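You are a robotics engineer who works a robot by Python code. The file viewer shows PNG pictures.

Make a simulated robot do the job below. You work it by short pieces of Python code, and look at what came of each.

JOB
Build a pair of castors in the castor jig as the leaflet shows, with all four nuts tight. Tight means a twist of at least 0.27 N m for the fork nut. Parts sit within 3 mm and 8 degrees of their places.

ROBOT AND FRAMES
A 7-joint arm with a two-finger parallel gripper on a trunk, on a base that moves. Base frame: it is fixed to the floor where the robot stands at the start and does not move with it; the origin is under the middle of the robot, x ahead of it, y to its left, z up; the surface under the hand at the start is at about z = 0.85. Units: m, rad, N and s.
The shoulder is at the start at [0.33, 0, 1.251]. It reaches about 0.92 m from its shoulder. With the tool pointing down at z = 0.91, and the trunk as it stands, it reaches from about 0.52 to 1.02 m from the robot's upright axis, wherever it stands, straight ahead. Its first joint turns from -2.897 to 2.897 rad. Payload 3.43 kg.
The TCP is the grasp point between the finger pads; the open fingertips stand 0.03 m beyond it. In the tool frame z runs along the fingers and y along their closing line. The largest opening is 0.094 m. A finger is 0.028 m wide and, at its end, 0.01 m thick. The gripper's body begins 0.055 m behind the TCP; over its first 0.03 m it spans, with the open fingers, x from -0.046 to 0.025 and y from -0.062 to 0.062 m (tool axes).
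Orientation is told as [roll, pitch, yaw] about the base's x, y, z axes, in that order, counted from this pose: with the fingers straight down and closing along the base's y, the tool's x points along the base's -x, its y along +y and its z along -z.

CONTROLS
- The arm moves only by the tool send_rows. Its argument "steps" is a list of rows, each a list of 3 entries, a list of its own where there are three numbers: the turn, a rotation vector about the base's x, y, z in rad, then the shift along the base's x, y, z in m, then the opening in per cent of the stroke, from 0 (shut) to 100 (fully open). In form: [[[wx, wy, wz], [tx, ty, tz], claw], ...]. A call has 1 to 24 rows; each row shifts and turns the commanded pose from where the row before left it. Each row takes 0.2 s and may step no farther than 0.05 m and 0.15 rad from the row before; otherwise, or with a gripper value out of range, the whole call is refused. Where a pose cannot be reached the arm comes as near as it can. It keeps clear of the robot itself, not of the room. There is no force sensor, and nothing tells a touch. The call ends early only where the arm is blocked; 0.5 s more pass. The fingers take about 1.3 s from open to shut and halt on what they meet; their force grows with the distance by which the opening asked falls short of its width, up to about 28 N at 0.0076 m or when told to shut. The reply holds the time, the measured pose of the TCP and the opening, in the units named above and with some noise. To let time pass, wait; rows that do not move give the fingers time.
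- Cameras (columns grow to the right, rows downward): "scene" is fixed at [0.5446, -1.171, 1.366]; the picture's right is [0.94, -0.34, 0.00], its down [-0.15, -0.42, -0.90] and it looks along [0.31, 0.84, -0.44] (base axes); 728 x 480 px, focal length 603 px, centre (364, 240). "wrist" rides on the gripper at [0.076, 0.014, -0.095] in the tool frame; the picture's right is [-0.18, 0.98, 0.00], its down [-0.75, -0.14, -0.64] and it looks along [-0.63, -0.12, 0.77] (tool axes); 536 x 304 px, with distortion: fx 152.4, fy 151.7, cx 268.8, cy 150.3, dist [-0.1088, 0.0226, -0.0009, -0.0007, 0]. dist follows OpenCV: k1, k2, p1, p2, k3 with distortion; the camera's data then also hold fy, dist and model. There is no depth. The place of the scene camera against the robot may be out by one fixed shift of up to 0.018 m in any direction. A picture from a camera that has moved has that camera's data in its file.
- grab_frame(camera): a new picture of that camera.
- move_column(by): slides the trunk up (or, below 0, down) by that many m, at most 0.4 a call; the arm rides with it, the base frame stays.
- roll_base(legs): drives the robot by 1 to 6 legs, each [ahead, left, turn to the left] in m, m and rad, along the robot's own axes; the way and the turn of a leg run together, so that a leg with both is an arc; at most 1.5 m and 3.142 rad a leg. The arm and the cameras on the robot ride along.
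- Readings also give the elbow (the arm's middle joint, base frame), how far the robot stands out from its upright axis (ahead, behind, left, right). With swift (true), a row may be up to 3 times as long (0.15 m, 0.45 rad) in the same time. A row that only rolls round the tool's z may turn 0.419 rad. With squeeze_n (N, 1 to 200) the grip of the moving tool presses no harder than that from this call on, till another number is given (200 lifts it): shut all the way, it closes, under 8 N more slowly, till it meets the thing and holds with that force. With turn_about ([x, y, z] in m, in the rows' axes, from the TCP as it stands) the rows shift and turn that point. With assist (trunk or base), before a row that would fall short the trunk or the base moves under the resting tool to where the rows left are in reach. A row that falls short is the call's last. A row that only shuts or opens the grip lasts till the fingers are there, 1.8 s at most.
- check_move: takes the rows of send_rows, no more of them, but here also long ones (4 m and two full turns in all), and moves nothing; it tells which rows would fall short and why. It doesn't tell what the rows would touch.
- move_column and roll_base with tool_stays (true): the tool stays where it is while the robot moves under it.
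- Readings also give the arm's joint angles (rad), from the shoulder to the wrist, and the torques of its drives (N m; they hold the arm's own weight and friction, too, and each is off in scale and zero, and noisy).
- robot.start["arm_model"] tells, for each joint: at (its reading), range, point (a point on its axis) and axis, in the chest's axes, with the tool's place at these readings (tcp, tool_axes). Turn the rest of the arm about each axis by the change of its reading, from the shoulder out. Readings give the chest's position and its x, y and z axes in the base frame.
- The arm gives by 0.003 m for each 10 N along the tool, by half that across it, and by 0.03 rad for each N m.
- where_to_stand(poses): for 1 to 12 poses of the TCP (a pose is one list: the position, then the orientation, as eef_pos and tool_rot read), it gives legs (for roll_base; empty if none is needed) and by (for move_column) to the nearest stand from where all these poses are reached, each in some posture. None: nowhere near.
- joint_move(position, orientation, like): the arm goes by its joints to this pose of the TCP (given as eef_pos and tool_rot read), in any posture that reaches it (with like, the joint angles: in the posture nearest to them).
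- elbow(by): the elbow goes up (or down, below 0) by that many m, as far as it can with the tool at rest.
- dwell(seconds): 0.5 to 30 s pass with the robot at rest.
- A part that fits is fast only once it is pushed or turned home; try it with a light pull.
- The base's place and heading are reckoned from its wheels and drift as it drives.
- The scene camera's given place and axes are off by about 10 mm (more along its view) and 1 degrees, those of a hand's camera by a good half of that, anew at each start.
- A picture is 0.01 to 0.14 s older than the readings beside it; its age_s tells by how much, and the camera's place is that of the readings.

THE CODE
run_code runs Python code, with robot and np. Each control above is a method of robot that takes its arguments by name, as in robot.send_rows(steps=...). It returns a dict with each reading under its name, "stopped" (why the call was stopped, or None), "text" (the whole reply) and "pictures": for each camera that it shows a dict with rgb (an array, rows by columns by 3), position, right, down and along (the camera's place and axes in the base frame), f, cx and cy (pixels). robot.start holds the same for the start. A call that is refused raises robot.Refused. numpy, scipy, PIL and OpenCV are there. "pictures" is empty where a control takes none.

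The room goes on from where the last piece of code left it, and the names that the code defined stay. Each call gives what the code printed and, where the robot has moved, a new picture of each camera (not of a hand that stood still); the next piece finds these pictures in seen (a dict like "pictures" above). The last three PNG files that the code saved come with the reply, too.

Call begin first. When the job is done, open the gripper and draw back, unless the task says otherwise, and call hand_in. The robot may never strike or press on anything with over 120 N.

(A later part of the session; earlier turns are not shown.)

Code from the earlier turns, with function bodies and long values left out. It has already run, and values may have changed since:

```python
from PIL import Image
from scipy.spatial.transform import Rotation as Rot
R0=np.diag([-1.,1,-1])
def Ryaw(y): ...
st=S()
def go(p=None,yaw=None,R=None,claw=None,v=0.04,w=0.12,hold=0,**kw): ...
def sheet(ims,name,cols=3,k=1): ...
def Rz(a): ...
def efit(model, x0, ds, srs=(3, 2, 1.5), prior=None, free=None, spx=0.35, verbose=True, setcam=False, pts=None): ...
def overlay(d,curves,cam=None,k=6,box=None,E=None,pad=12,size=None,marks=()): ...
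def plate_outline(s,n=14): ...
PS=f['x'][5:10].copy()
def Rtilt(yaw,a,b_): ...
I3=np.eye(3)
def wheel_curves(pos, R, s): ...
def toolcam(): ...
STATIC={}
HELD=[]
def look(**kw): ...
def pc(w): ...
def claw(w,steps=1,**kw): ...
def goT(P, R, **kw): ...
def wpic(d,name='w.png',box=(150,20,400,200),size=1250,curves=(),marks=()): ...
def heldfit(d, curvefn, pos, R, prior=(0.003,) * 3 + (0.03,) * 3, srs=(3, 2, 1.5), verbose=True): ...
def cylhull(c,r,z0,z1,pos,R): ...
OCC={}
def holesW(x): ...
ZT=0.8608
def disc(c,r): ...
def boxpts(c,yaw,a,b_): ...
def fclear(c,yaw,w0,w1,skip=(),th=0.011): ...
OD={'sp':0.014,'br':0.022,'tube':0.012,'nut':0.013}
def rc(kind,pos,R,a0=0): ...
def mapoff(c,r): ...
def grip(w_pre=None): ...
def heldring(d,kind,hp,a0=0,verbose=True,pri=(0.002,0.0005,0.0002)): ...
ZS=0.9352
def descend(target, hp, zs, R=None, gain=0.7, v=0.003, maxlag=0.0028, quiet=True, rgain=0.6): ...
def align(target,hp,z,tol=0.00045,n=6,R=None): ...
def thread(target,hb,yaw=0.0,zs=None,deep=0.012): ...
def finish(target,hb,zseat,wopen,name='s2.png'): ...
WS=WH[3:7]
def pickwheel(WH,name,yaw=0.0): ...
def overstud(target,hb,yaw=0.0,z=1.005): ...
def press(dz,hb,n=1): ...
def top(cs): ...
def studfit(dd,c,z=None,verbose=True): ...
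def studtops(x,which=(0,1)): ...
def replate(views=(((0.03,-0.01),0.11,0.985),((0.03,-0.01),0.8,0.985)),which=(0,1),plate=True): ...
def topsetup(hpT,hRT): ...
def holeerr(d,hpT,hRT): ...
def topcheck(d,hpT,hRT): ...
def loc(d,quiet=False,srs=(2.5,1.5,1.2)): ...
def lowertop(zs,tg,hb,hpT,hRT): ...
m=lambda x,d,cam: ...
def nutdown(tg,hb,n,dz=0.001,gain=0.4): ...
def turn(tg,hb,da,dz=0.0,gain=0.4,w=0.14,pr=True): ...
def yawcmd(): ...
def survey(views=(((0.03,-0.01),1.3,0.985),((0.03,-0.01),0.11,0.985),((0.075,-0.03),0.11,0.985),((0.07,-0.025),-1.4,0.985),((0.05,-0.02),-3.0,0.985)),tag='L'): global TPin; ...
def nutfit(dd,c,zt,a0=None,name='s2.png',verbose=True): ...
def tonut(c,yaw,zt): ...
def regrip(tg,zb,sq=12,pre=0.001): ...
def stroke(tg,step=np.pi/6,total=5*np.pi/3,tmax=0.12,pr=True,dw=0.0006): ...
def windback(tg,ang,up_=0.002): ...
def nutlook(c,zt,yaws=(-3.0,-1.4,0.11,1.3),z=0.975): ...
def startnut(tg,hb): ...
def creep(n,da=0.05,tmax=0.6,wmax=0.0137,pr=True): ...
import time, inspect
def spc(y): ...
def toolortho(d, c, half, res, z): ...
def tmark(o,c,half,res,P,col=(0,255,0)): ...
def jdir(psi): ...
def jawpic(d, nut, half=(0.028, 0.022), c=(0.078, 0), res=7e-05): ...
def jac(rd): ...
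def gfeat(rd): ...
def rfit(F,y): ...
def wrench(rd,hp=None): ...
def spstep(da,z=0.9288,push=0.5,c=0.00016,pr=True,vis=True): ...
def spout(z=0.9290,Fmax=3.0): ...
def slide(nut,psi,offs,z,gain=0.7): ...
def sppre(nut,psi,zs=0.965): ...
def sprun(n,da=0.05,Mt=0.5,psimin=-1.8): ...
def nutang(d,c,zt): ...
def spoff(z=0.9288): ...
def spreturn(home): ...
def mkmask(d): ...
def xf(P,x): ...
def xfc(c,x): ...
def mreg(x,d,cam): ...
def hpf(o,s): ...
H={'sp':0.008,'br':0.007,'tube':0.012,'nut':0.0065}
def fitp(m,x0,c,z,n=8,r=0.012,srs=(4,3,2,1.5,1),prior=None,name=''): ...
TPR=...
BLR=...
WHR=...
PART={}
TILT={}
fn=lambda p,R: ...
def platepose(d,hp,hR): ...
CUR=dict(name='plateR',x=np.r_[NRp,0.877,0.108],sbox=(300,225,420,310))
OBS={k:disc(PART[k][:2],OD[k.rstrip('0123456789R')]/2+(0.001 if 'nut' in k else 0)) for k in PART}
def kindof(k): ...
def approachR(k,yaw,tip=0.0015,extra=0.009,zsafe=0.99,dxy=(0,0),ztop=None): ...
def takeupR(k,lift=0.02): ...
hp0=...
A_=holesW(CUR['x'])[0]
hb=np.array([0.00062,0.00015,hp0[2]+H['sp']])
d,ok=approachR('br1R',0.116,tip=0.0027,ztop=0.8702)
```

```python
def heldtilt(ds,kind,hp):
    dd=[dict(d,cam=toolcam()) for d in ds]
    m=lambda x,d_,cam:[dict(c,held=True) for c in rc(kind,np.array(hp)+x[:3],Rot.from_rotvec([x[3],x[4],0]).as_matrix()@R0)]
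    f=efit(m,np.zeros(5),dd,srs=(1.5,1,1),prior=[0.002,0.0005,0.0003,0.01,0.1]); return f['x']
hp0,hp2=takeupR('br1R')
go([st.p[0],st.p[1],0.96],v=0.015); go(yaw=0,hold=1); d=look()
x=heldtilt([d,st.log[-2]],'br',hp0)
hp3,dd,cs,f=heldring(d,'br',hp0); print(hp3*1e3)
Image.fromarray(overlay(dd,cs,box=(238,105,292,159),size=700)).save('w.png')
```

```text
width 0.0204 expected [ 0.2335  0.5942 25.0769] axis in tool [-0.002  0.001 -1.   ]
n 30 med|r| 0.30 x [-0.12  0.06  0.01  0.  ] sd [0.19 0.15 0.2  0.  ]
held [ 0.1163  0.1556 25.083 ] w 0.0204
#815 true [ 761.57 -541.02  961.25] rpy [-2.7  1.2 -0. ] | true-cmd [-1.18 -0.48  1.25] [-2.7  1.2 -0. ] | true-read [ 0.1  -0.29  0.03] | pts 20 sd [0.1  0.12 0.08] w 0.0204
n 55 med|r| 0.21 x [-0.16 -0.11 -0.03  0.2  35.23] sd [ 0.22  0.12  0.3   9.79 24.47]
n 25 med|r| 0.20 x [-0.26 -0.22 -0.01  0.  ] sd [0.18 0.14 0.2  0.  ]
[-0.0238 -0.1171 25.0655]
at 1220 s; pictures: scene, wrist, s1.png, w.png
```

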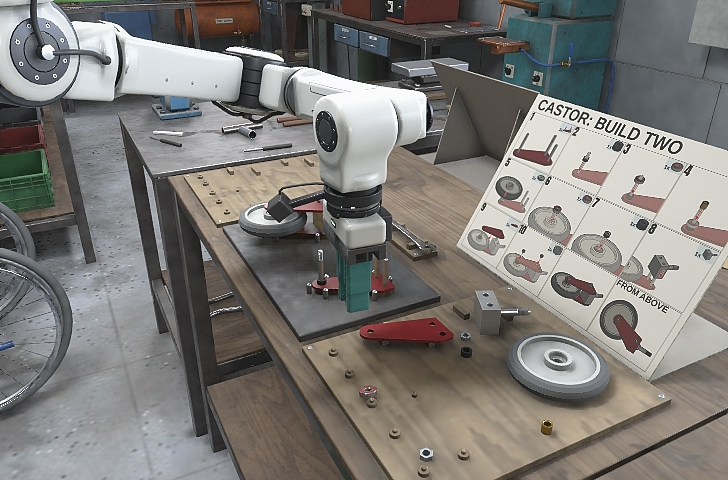

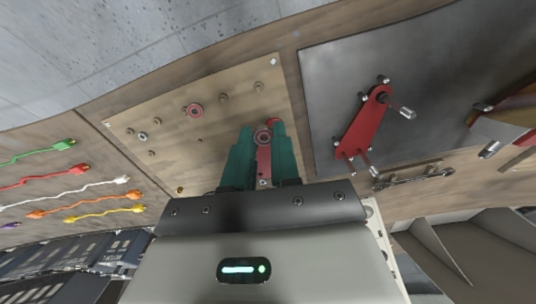

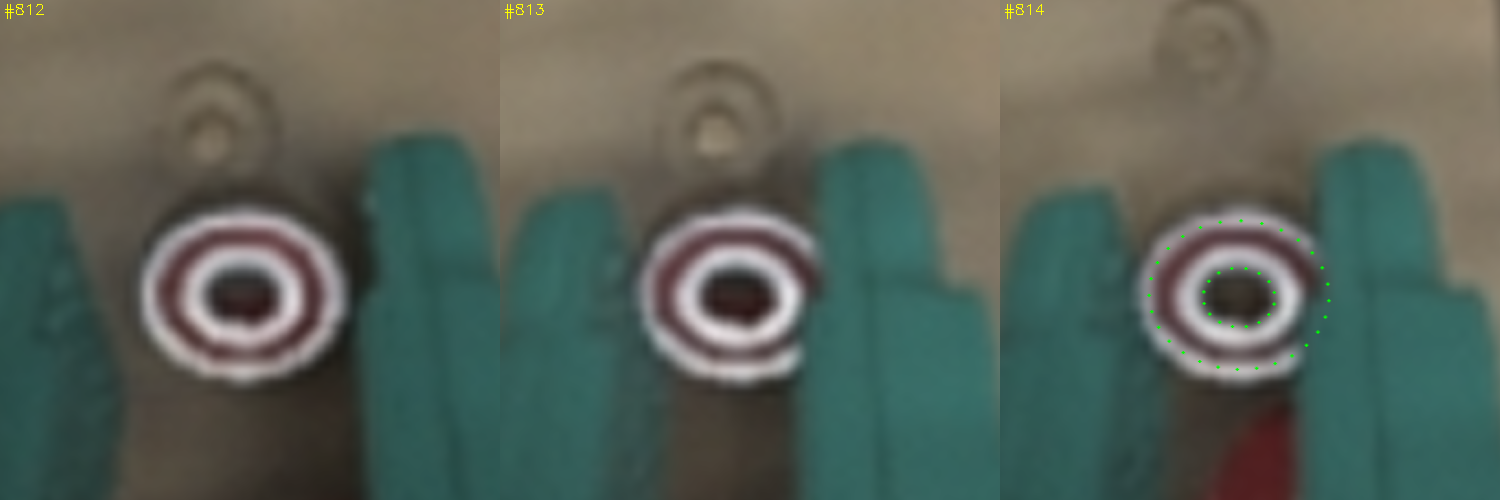

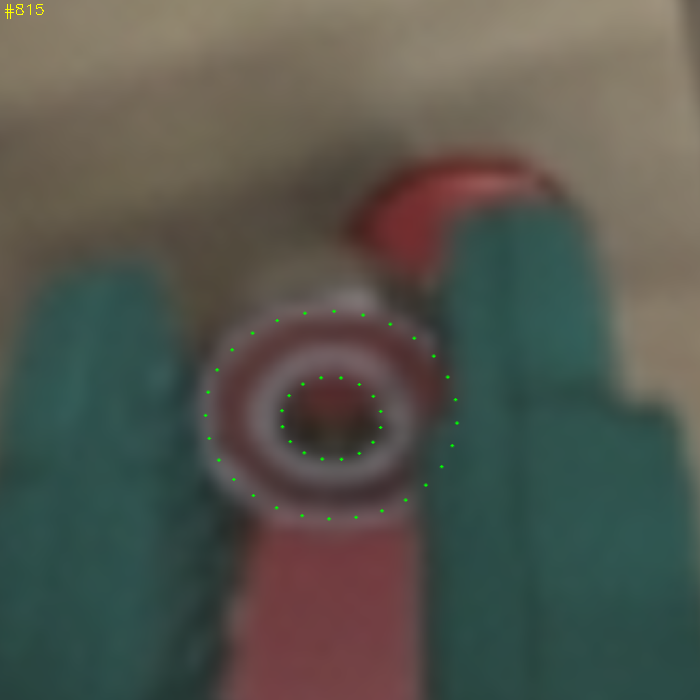

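```python
studfit([st.log[806]],A_)
hb=np.array([0.0001,0.0001,hp0[2]+H['br']])
d,ok=thread(A_,hb); print(ok)
if ok: d,ok=finish(A_,hb,0.8855,0.028); print(ok)
studfit([d],A_)
```

```text
stud in #806 [-0.58 -0.23] n 20
  z 951.0 (aim 951.2) err [-0.97 -0.52] rpy [4. 1. 2.] tq [13.22 -7.85  1.54 -0.67  0.01  0.05] w 0.0204
  z 943.9 (aim 944.2) err [-1.01 -1.17] rpy [3. 1. 1.] tq [13.29 -7.71  1.53 -0.71  0.06  0.02] w 0.0204
  z 938.1 (aim 939.2) err [-0.52  0.06] rpy [4. 1. 2.] tq [13.93 -8.23  2.26 -0.76 -0.11 -0.03] w 0.0204
  z 938.9 (aim 938.2) err [-0.6   0.04] rpy [ 4. -0.  1.] tq [13.76 -8.02  1.93 -0.73 -0.04  0.01] w 0.0204
  z 938.5 (aim 938.2) err [0.06 1.31] rpy [4. 1. 1.] tq [13.07 -7.77  1.47 -0.68  0.07  0.04] w 0.0204
  z 937.7 (aim 938.2) err [0.1  0.53] rpy [3. 1. 1.] tq [13.3  -8.02  2.13 -0.72 -0.01  0.02] w 0.0204
  z 937.2 (aim 938.2) err [0.69 0.36] rpy [3. 1. 1.] tq [13.14 -8.    1.73 -0.75 -0.03  0.02] w 0.0204
  z 938.3 (aim 938.2) err [ 0.04 -0.18] rpy [4. 0. 1.] tq [13.77 -8.16  1.62 -0.78 -0.07  0.05] w 0.0204
aligned True
  z 934.3 (aim 934.2) err [0.39 0.21] rpy [ 4. -0.  2.] tq [13.17 -7.83  2.09 -0.69 -0.04 -0.04] w 0.0204
  z 931.6 (aim 931.2) err [ 0.3  -0.08] rpy [ 3. -0.  2.] tq [13.17 -8.07  1.87 -0.72 -0.01  0.04] w 0.0204
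  z 927.7 (aim 927.2) err [0.46 0.09] rpy [3. 1. 2.] tq [13.14 -8.01  1.71 -0.61  0.08  0.02] w 0.0204
  z 922.9 (aim 923.2) err [-0.39 -0.45] rpy [3. 1. 1.] tq [12.98 -7.93  2.07 -0.67  0.03  0.03] w 0.0204
True
  z 914.4 (aim 914.3) err [ 0.3  -0.14] rpy [2. 1. 2.] tq [13.37 -7.99  2.2  -0.65  0.09  0.01] w 0.0204
  z 904.9 (aim 905.7) err [ 0.51 -0.07] rpy [3. 0. 1.] tq [13.08 -8.02  2.5  -0.65  0.07  0.02] w 0.0204
  z 897.8 (aim 897.1) err [0.62 0.06] rpy [2. 2. 1.] tq [13.36 -8.06  2.96 -0.58  0.13 -0.02] w 0.0204
  z 888.8 (aim 888.5) err [-0.21  0.68] rpy [ 3. -0.  1.] tq [13.21 -7.78  2.68 -0.72  0.04  0.04] w 0.0204
  z 886.0 (aim 886.0) err [-0.93  0.49] rpy [3. 0. 1.] tq [13.01 -7.72  2.31 -0.7  -0.16  0.06] w 0.0204
True
   stud in #835 [-0.7   0.12] n 19
at 1240 s; pictures: scene, wrist, s1.png, s2.png
```

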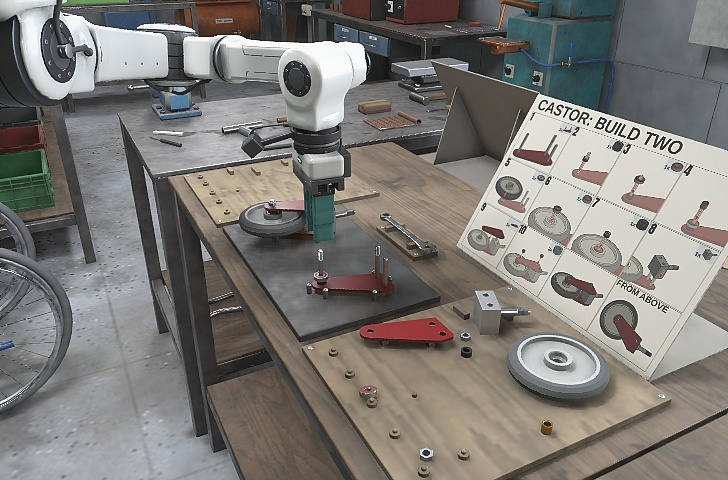

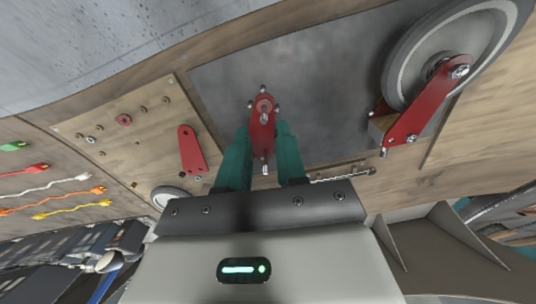

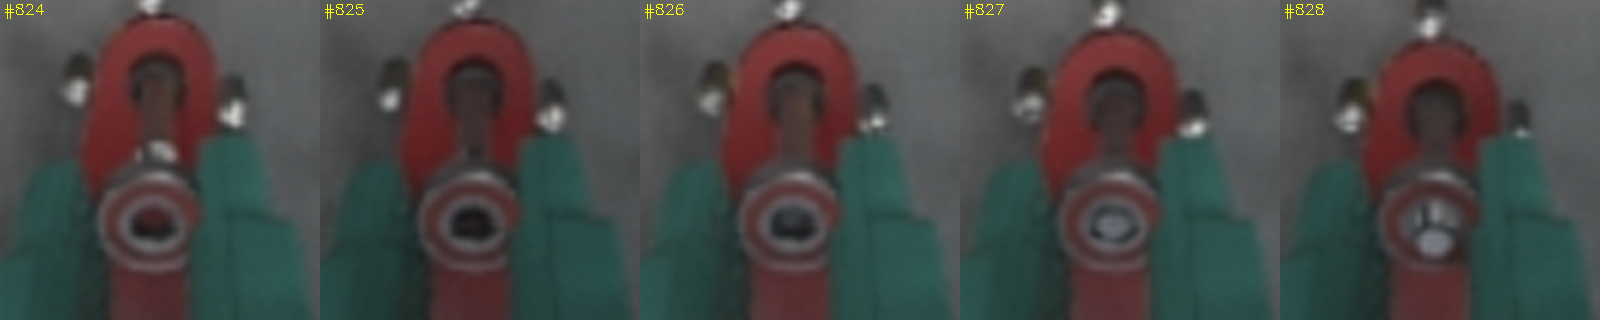

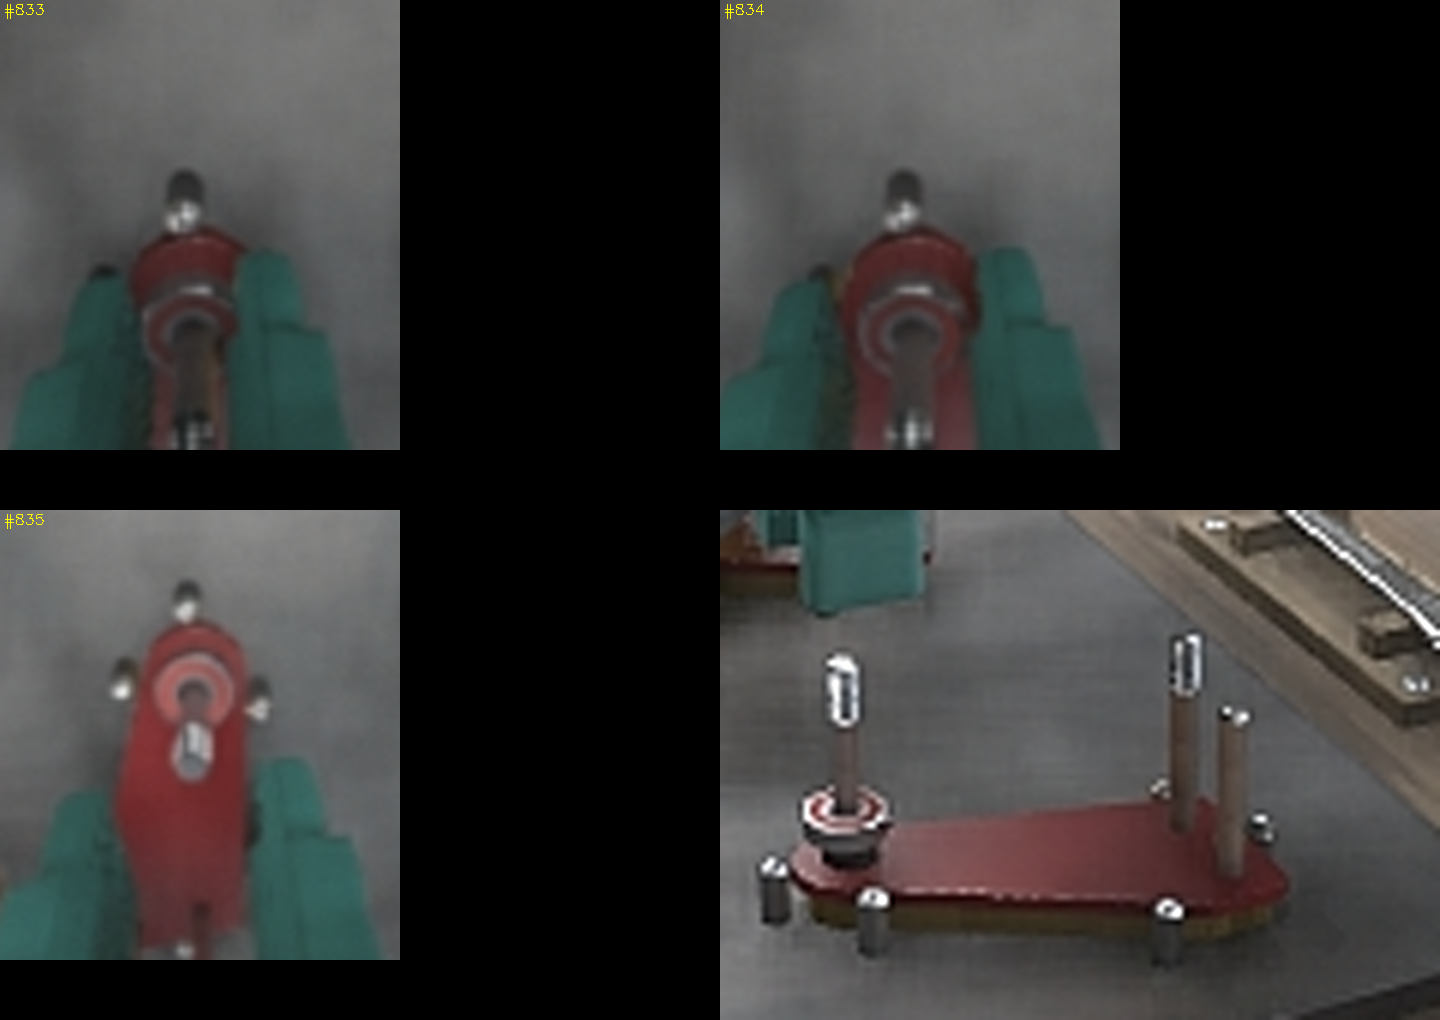

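```python
Hh,dd=replate(views=(((0.05,-0.01),0.11,0.985),((0.04,-0.01),0.9,0.985),((0.03,-0.01),-1.0,0.985))); A_=Hh[0]; studfit(dd,A_)
print(fclear(PART['tubeR'][:2],0.0,0.012,0.021,skip=('tubeR',),th=0.02))
d,ok=approachR('tubeR',0.0,tip=0.003)
if ok: hp0,hp2=takeupR('tubeR')
```

```text
plate moved [[0.17, -0.07], [0.16, -0.14], [0.14, -0.14]] studs [[763.66, -389.4], [850.62, -404.82], [853.21, -430.69]]
   stud in #836 [-0.38  0.25] n 19
   stud in #837 [-0.13  0.06] n 20
   stud in #838 [ 0.38 -0.32] n 19
(np.float64(0.019090099083566188), 'wheel')
  z 920.1 (aim 918.8) err [1.48 0.02] rpy [-3.  1.  2.] tq [19.83 -7.78  2.16 -0.7   0.04  0.03] w 0.0216
  z 906.9 (aim 907.8) err [-1.65 -0.13] rpy [-3.  1.  3.] tq [19.73 -7.95  1.96 -0.7   0.    0.03] w 0.0216
  refit moved [-0.47  0.2 ] ang 0.0
  z 901.0 (aim 900.8) err [-0.99  0.01] rpy [-2.  0.  3.] tq [19.68 -7.79  1.87 -0.69  0.07  0.04] w 0.0216
  z 896.9 (aim 896.8) err [-1.08  0.67] rpy [-2. -0.  2.] tq [19.73 -7.76  1.84 -0.7   0.03  0.03] w 0.0216
  z 893.6 (aim 893.8) err [-0.68  0.36] rpy [-2.  0.  2.] tq [19.65 -7.6   2.06 -0.7   0.05  0.02] w 0.0216
width 0.0106 expected [-0.0784 -0.266  21.0744] axis in tool [ 0.001 -0.002 -1.   ]
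n 4 med|r| 0.79 x [0.08 0.01 0.   0.  ] sd [0.41 0.5  0.2  0.  ]
held [ 0.002   0.1107 21.0758] w 0.0105
at 1259 s; pictures: scene, wrist, s1.png
```

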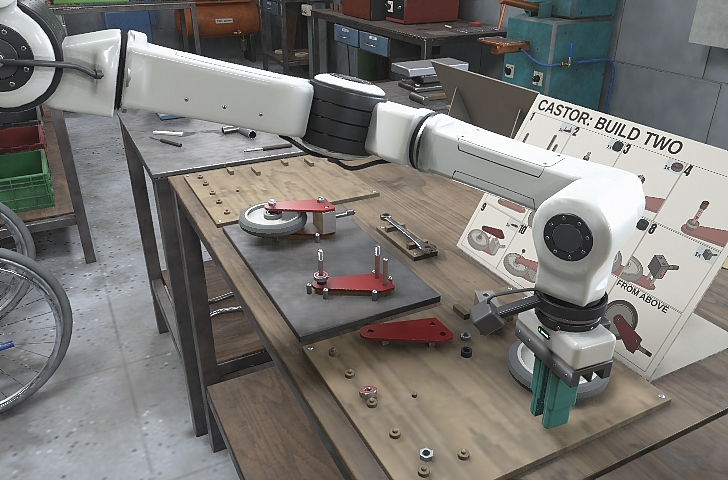

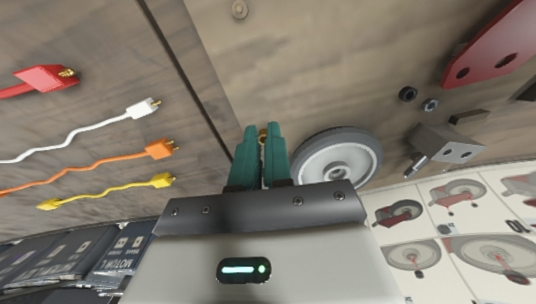

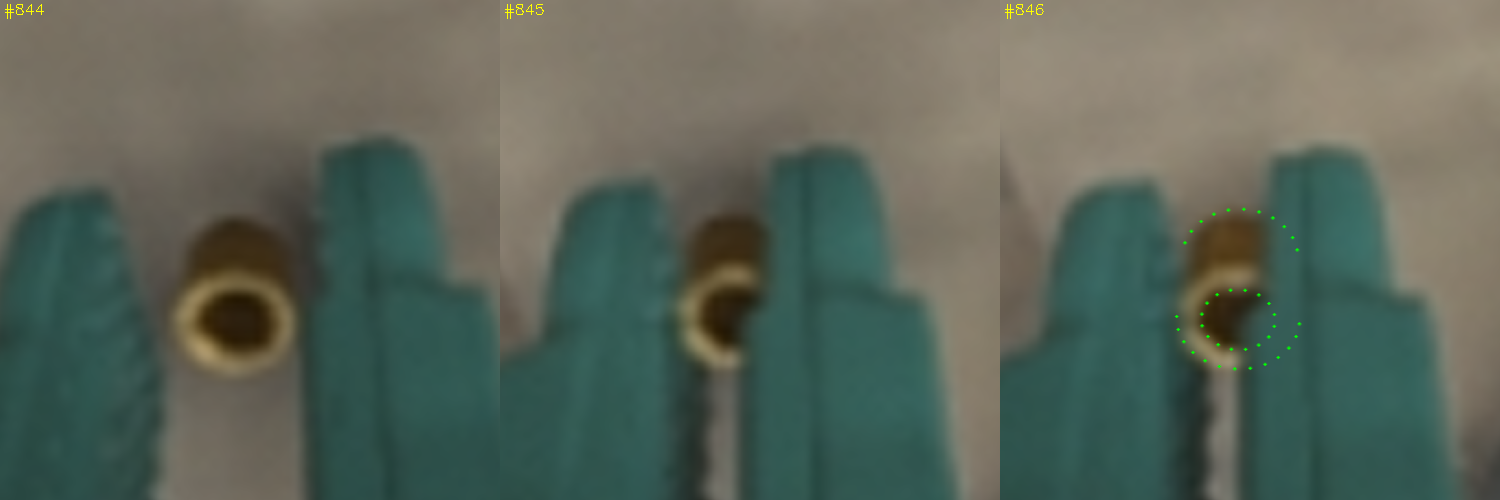

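```python
hb=np.array([0.00025,0.0001,hp0[2]+H['tube']])
d,ok=thread(A_,hb,deep=0.013); print(ok)
if ok: d,ok=finish(A_,hb,0.8925,0.018); print(ok)
studfit([d],A_)
```

```text
z 950.4 (aim 951.2) err [-0.62  2.39] rpy [-2.  2.  4.] tq [13.17 -7.95  2.   -0.69  0.05  0.01] w 0.0105
  z 945.3 (aim 944.2) err [0.99 0.55] rpy [-1.  2.  4.] tq [13.46 -8.02  1.7  -0.7   0.03  0.  ] w 0.0105
  z 938.3 (aim 939.2) err [-0.45 -0.45] rpy [-2.  2.  4.] tq [12.98 -7.86  2.24 -0.66  0.06 -0.04] w 0.0105
  z 937.6 (aim 938.2) err [ 0.07 -0.63] rpy [-2.  2.  4.] tq [13.2  -7.8   1.63 -0.72 -0.01  0.04] w 0.0105
  z 937.9 (aim 938.2) err [ 0.76 -0.93] rpy [-1.  2.  4.] tq [13.78 -8.19  1.62 -0.79 -0.08  0.05] w 0.0105
  z 938.8 (aim 938.2) err [ 0.09 -0.19] rpy [-2.  2.  4.] tq [13.12 -7.75  1.65 -0.66  0.06  0.04] w 0.0105
aligned True
  z 934.2 (aim 934.2) err [0.73 0.08] rpy [-1.  2.  4.] tq [13.18 -7.83  1.65 -0.74  0.01  0.05] w 0.0105
  z 931.7 (aim 931.2) err [0.44 1.51] rpy [-1.  2.  4.] tq [13.43 -8.05  1.77 -0.66 -0.11  0.01] w 0.0105
  z 927.4 (aim 927.2) err [-0.84  0.71] rpy [-2.  1.  4.] tq [13.25 -7.6   2.58 -0.78 -0.08 -0.02] w 0.0105
  z 920.9 (aim 922.2) err [-0.29 -0.13] rpy [-2.  2.  4.] tq [13.31 -7.87  2.57 -0.7  -0.01 -0.03] w 0.0105
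True
  z 913.9 (aim 912.4) err [-0.71  0.07] rpy [-2.  3.  4.] tq [13.23 -7.83  2.14 -0.69  0.03  0.02] w 0.0105
  z 903.9 (aim 904.0) err [-0.64 -1.01] rpy [-1.  2.  3.] tq [13.05 -7.87  2.7  -0.71  0.02 -0.04] w 0.0105
  z 895.5 (aim 895.5) err [-0.37  0.34] rpy [-1.  1.  4.] tq [12.98 -7.84  3.15 -0.71 -0.05  0.01] w 0.0105
  z 893.2 (aim 893.0) err [0.17 0.51] rpy [-1.  2.  4.] tq [13.18 -7.81  3.02 -0.67  0.09  0.05] w 0.0105
True
   stud in #863 [-0.71  0.18] n 17
at 1278 s; pictures: scene, wrist, s1.png, s2.png
```

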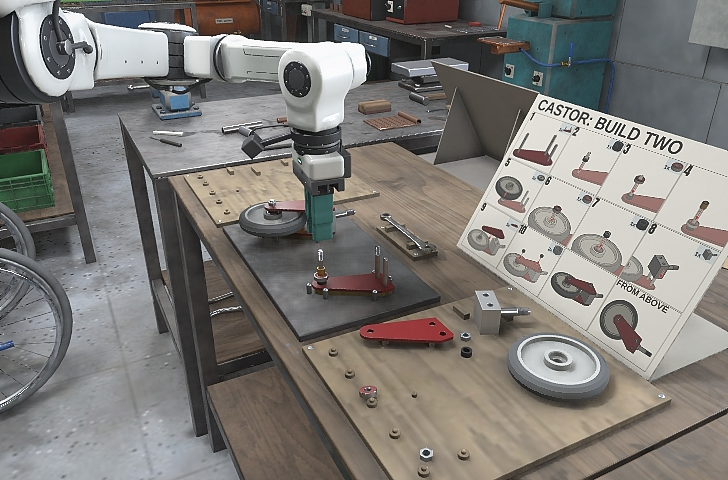

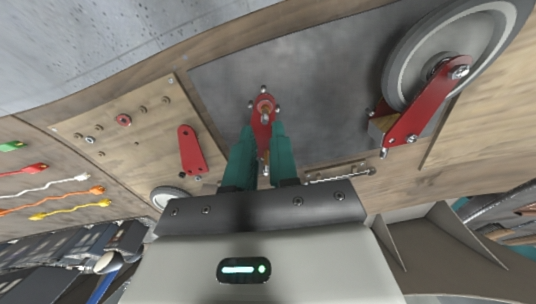

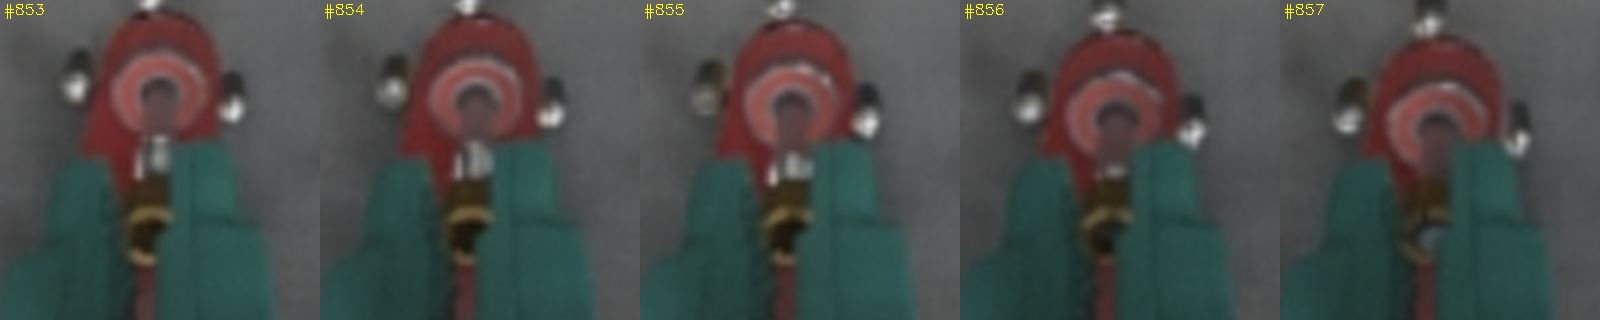

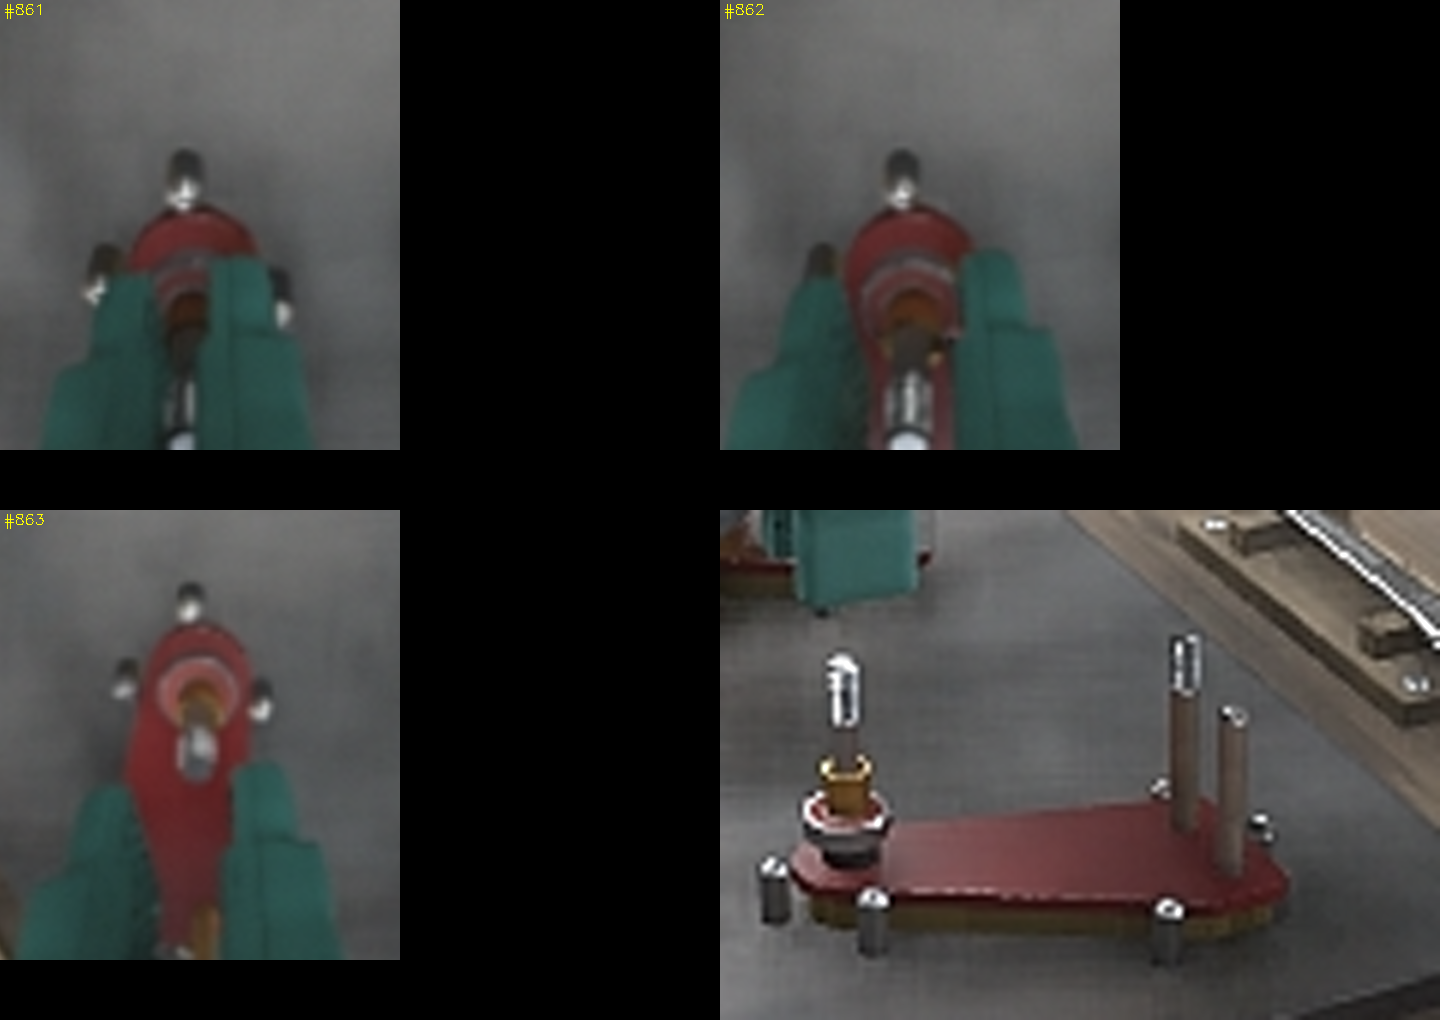

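```python
Hh,dd=replate(views=(((0.05,-0.01),0.11,0.985),((0.04,-0.01),0.9,0.985),((0.03,-0.01),-1.0,0.985))); A_=Hh[0]; studfit(dd,A_)
WH=np.r_[WHR[:2],0.8868]
res_=pickwheel(WH,'wheelR',0.0)
```

```text
plate moved [[0.08, 0.07], [0.09, 0.12], [0.1, 0.12]] studs [[763.74, -389.33], [850.71, -404.71], [853.31, -430.58]]
   stud in #864 [-0.21  0.31] n 19
   stud in #865 [-0.2  -0.24] n 20
   stud in #866 [ 0.42 -0.04] n 19
  z 935.9 (aim 934.8) err [-0.46 -0.23] rpy [ 2. -3.  1.] tq [20.48 -7.51  1.87 -0.7   0.02  0.04] w 0.0439
  z 922.8 (aim 923.8) err [ 0.23 -0.07] rpy [ 3. -1.  2.] tq [20.79 -7.33  2.05 -0.67  0.07  0.05] w 0.0439
  z 916.3 (aim 916.8) err [ 0.77 -0.13] rpy [ 3. -3.  2.] tq [20.98 -7.2   2.2  -0.68  0.04  0.01] w 0.0439
  z 913.1 (aim 912.8) err [1.29 0.74] rpy [ 2. -2.  1.] tq [20.88 -7.2   2.08 -0.7   0.03  0.03] w 0.0439
  z 910.1 (aim 909.8) err [-0.39 -0.12] rpy [ 3. -3.  2.] tq [20.92 -7.2   2.5  -0.67  0.03 -0.02] w 0.0439
width 0.0334 expected [-1.2381 -0.049  21.9112]
n 77 med|r| 0.12 x [0.25 0.16 0.15 0.52 0.22 0.  ] sd [0.08 0.07 0.16 2.71 2.43 0.  ]
gripped [-0.9855  0.1074 22.066 ] [  2.7193   4.7229 999.9851]
n 77 med|r| 0.10 x [-0.03  0.01  0.07  3.01 -0.42  0.  ] sd [0.09 0.08 0.2  6.17 4.2  0.  ]
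lifted [-1.0156  0.1125 22.1398] [  2.3006   7.7366 999.9674] [ 1.3  21.82 -8.16  1.84 -0.87 -0.07  0.04]
at 1297 s; pictures: scene, wrist, s1.png
```

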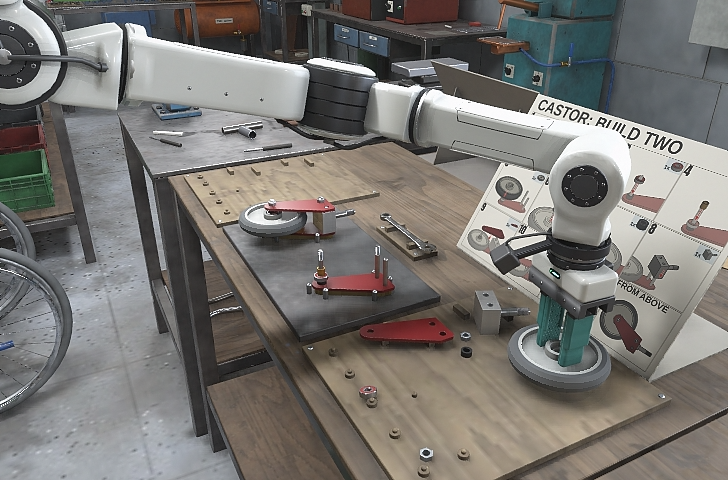

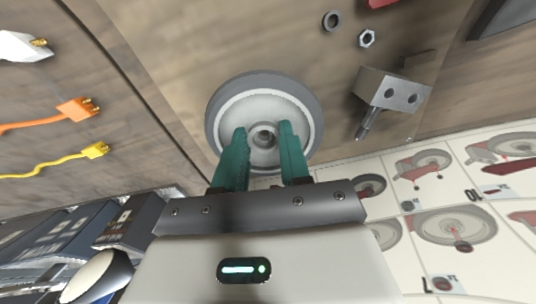

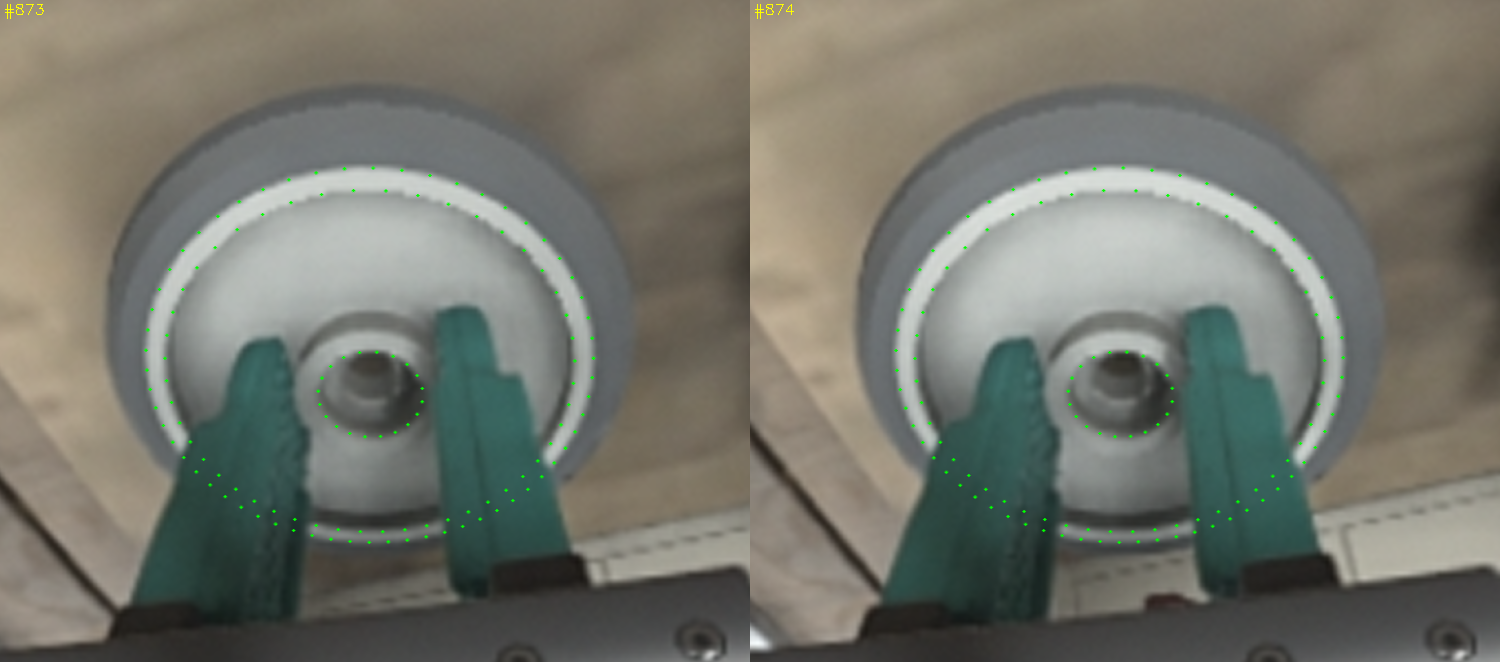

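```python
hpW,hRW=res_[0],res_[1]; hb=hpW+hRW@[0,0,-0.026]; print(hb*1e3)
A_=np.array([0.7637,-0.38935])
d=overstud(A_,hb,0.0,z=1.005)
fnW=lambda p,R:wheel_curves(p,R,WS)
hp2,hR2,dd,cs=heldfit(d,fnW,hpW,hRW,prior=(0.0005,0.0005,0.0005,0.03,0.03,0)); print(hp2*1e3,(R0@hR2)[:,2]*1e3)
d,ok=descend(A_,hb,[0.946,0.939],R=Ryaw(0),gain=0.9,v=0.006,rgain=0.8)
d,ok=align(A_,hb,0.937,tol=0.0006)
d,ok=descend(A_,hb,[0.931,0.926,0.919,0.911,0.904],gain=0.6,v=0.003)
if ok: d,ok=align(A_,hb,0.900,tol=0.0004)
wpic(d,box=(200,70,330,190),size=900,marks=[np.r_[A_,ZS]])
```

```text
[-0.9148 -0.0154 48.0656]
#875 true [ 764.01 -390.4  1008.27] rpy [-6.2 -0.4  4.6] | true-cmd [-1.24 -1.53  3.57] [-4.5 -1.1  3.4] | true-read [-0.29 -0.95  0.23] | pts 5 sd [0.17 0.21 0.23] w 0.0334
n 77 med|r| 0.11 x [-0.02  0.03 -0.1   5.6   1.28  0.  ] sd [0.09 0.08 0.2  6.19 4.24 0.  ]
[-1.0087  0.1409 21.9701] [  3.9999  10.3237 999.9387]
  z 944.9 (aim 946.0) err [ 0.3  -0.37] rpy [5. 5. 4.] tq [13.61 -8.37  1.49 -0.8  -0.06  0.03] w 0.0334
  z 938.7 (aim 939.0) err [-0.46  0.6 ] rpy [ 2. -2.  5.] tq [13.94 -8.41  2.03 -0.8  -0.06 -0.01] w 0.0334
  z 937.1 (aim 937.0) err [-0.37  0.15] rpy [ 2. -4.  3.] tq [13.54 -8.45  1.52 -0.78  0.02  0.03] w 0.0334
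  z 931.0 (aim 931.0) err [0.02 1.23] rpy [ 2. -3.  4.] tq [13.33 -8.57  1.75 -0.8   0.03  0.02] w 0.0334
  z 926.3 (aim 926.0) err [-0.61  0.44] rpy [ 3. -4.  4.] tq [13.58 -8.46  2.43 -0.77 -0.03 -0.02] w 0.0334
  z 918.0 (aim 919.0) err [-0.61 -0.85] rpy [ 2. -2.  4.] tq [13.21 -8.3   2.02 -0.74  0.05  0.06] w 0.0334
  z 911.1 (aim 911.0) err [0.32 1.21] rpy [ 3. -2.  4.] tq [13.24 -8.32  2.11 -0.83  0.03  0.03] w 0.0334
  z 903.8 (aim 904.0) err [-0.48  0.44] rpy [ 3. -1.  3.] tq [13.31 -8.32  2.53 -0.78  0.03  0.02] w 0.0334
  z 899.2 (aim 900.0) err [-0.82 -0.42] rpy [ 2. -1.  3.] tq [13.24 -8.34  2.43 -0.82  0.03  0.04] w 0.0334
  z 899.6 (aim 900.0) err [ 0.23 -0.42] rpy [ 3. -2.  4.] tq [13.14 -8.37  3.13 -0.77  0.06  0.03] w 0.0334
  z 900.0 (aim 900.0) err [ 0.1  -0.14] rpy [ 2. -2.  4.] tq [13.8  -8.57  2.77 -0.87 -0.11  0.03] w 0.0334
at 1311 s; pictures: scene, wrist, w.png
```

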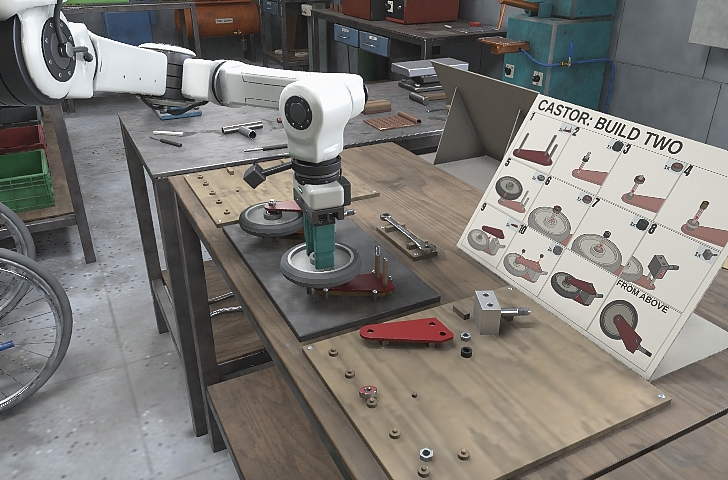

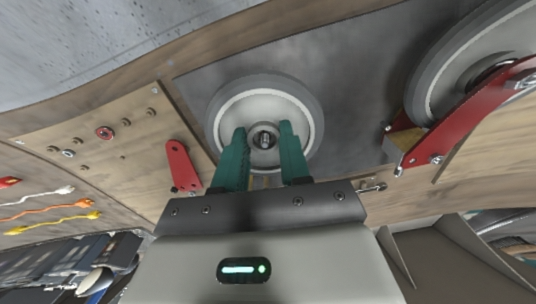

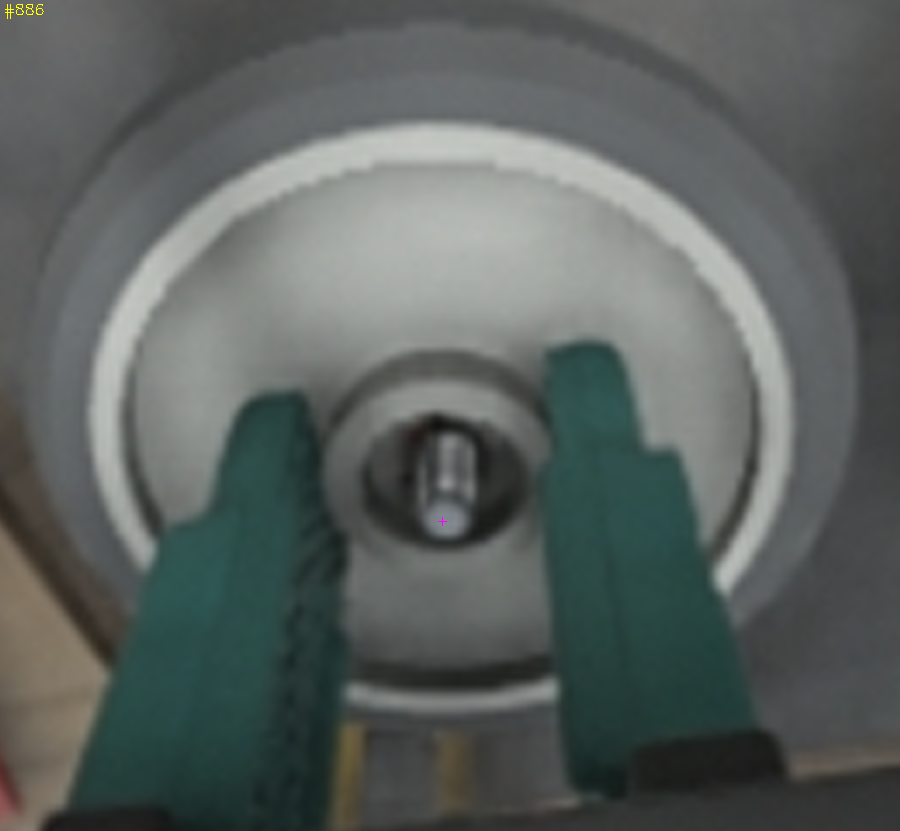

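```python
A2=np.array([0.7635,-0.3891])
d,ok=descend(A2,hb,[0.897,0.8945],gain=0.5,v=0.0015,maxlag=0.0022)
if ok: d,ok=align(A2,hb,0.8935,tol=0.0005)
d,ok=descend(A2,hb,[0.891,0.8885,0.886],gain=0.5,v=0.0015,maxlag=0.0022)
if ok: d=press(0.001,hb,3)
hp2,hR2,dd,cs=heldfit(d,fnW,hpW,hRW,prior=(0.0005,0.0005,0.002,0.03,0.03,0)); print(hp2*1e3,(R0@hR2)[:,2]*1e3,(d['P']+d['R']@hp2)*1e3)
wpic(d,box=(200,70,330,190),size=900,marks=[np.r_[A_,ZS]])
```

```text
z 897.9 (aim 897.0) err [-0.35 -0.42] rpy [ 2. -2.  4.] tq [13.52 -8.51  2.45 -0.88 -0.04  0.06] w 0.0334
  z 895.0 (aim 894.5) err [ 0.26 -0.41] rpy [ 4. -3.  4.] tq [13.65 -8.24  2.98 -0.8  -0.05  0.02] w 0.0334
  z 893.6 (aim 893.5) err [0.39 0.71] rpy [ 3. -2.  3.] tq [13.22 -8.34  2.9  -0.77 -0.03 -0.02] w 0.0334
  z 894.0 (aim 893.5) err [0.29 1.14] rpy [ 3. -3.  4.] tq [13.21 -8.48  3.03 -0.78 -0.11 -0.01] w 0.0334
  z 894.1 (aim 893.5) err [0.08 0.64] rpy [ 3. -3.  4.] tq [13.49 -8.41  2.74 -0.82 -0.03  0.01] w 0.0334
  z 892.3 (aim 893.5) err [ 0.1  -0.43] rpy [ 2. -3.  4.] tq [13.53 -8.55  2.4  -0.87 -0.03  0.05] w 0.0334
  z 892.5 (aim 893.5) err [ 0.36 -0.5 ] rpy [ 3. -3.  4.] tq [13.62 -8.38  2.72 -0.83 -0.04  0.01] w 0.0334
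  z 893.7 (aim 893.5) err [ 0.68 -0.56] rpy [ 3. -2.  4.] tq [13.78 -8.4   3.   -0.85 -0.11 -0.01] w 0.0334
  z 892.7 (aim 891.0) err [-0.4   0.69] rpy [ 2. -3.  3.] tq [13.05 -8.23  2.94 -0.78  0.01  0.04] w 0.0334
  z 887.9 (aim 888.5) err [0.03 0.14] rpy [ 2. -2.  3.] tq [13.22 -8.19  2.66 -0.76  0.03  0.03] w 0.0334
  z 886.1 (aim 886.0) err [-0.85  1.15] rpy [ 3. -2.  3.] tq [13.19 -8.47  3.07 -0.85 -0.06  0.02] w 0.0334
  press: z 885.78 true-cmd 2.60 tq [13.66 -8.08  2.72 -0.8  -0.06 -0.02]
  press: z 884.92 true-cmd 2.74 tq [11.97 -6.45  2.99 -0.79  0.16 -0.02]
  press: z 885.05 true-cmd 3.87 tq [12.12 -6.36  2.38 -0.66  0.33 -0.02]
n 75 med|r| 0.09 x [-0.03  0.05 -0.01  4.4   1.28  0.  ] sd [0.1  0.08 0.22 6.12 4.26 0.  ]
[-1.0168  0.1589 22.0556] [  4.0005   9.1249 999.9504] [ 763.4867 -389.0763  911.0624]
at 1321 s; pictures: scene, wrist, w.png
```

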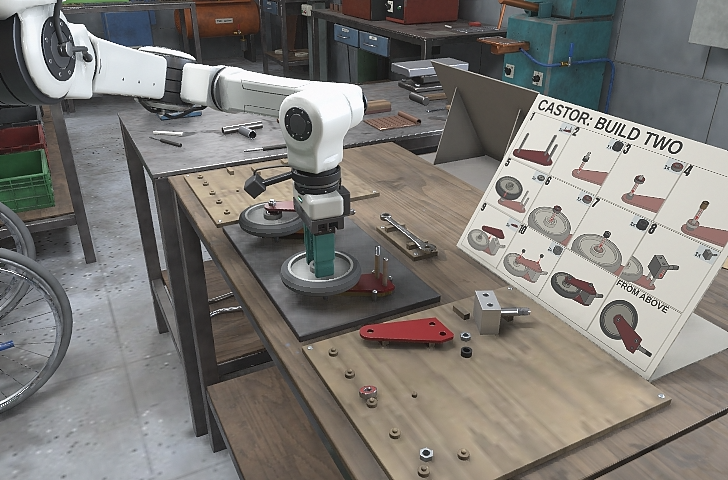

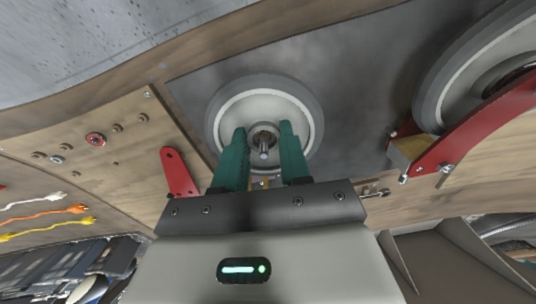

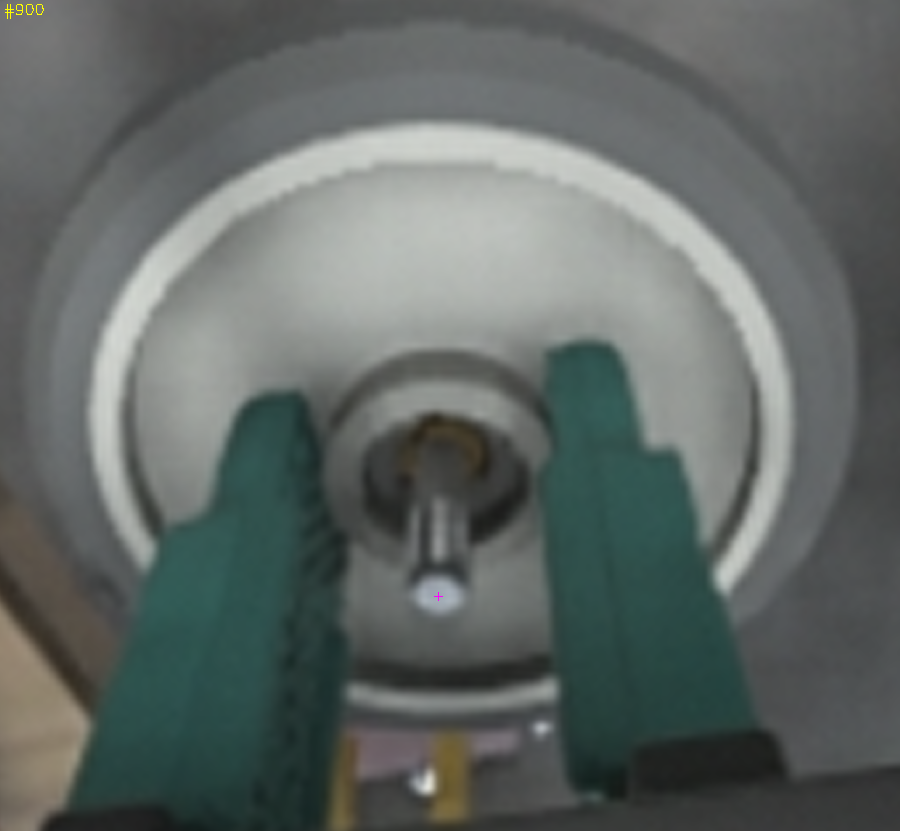

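```python
go(st.p+[0,0,0.0015],hold=1); claw(0.038,2); claw(0.044,1); HELD[:]=[]
go([st.p[0],st.p[1],0.985],v=0.012,hold=1)
OCC['wheelR']=cylhull((0,0),0.060,-0.024,0,np.r_[A_,0.911],I3)
Hh,dd=replate(views=(((0.05,-0.01),0.11,0.985),((0.04,-0.01),1.3,0.985),((0.03,-0.01),-1.4,0.985),((0.05,-0.02),-3.0,0.985))); A_=Hh[0]; studfit(dd,A_)
mw=lambda x,d,cam:top(wheel_curves(x[:3],Rtilt(0,x[3],x[4]),WS))
f=efit(mw,np.r_[A_,0.911,0,0],dd); WIN=f['x']; STATIC['wheelinR']=mw(WIN,None,None)[:2]
sheet([overlay(d,mw(WIN,d,None)+studtops(CUR['x']),size=520,pad=10) for d in dd],'a.png',cols=2)
```

```text
plate moved [[0.24, -0.65], [0.31, -0.23], [0.44, -0.21]] studs [[763.98, -389.98], [851.03, -404.93], [853.75, -430.79]]
   stud in #901 [-0.34  0.42] n 20
   stud in #902 [-0.42 -0.6 ] n 20
   stud in #903 [0.36 0.1 ] n 18
   stud in #904 [-0.06  0.27] n 18
n 337 med|r| 0.19 x [ 763.91 -389.84  910.81    4.37   10.93] sd [0.05 0.05 0.09 3.44 3.04]
at 1338 s; pictures: scene, wrist, a.png
```

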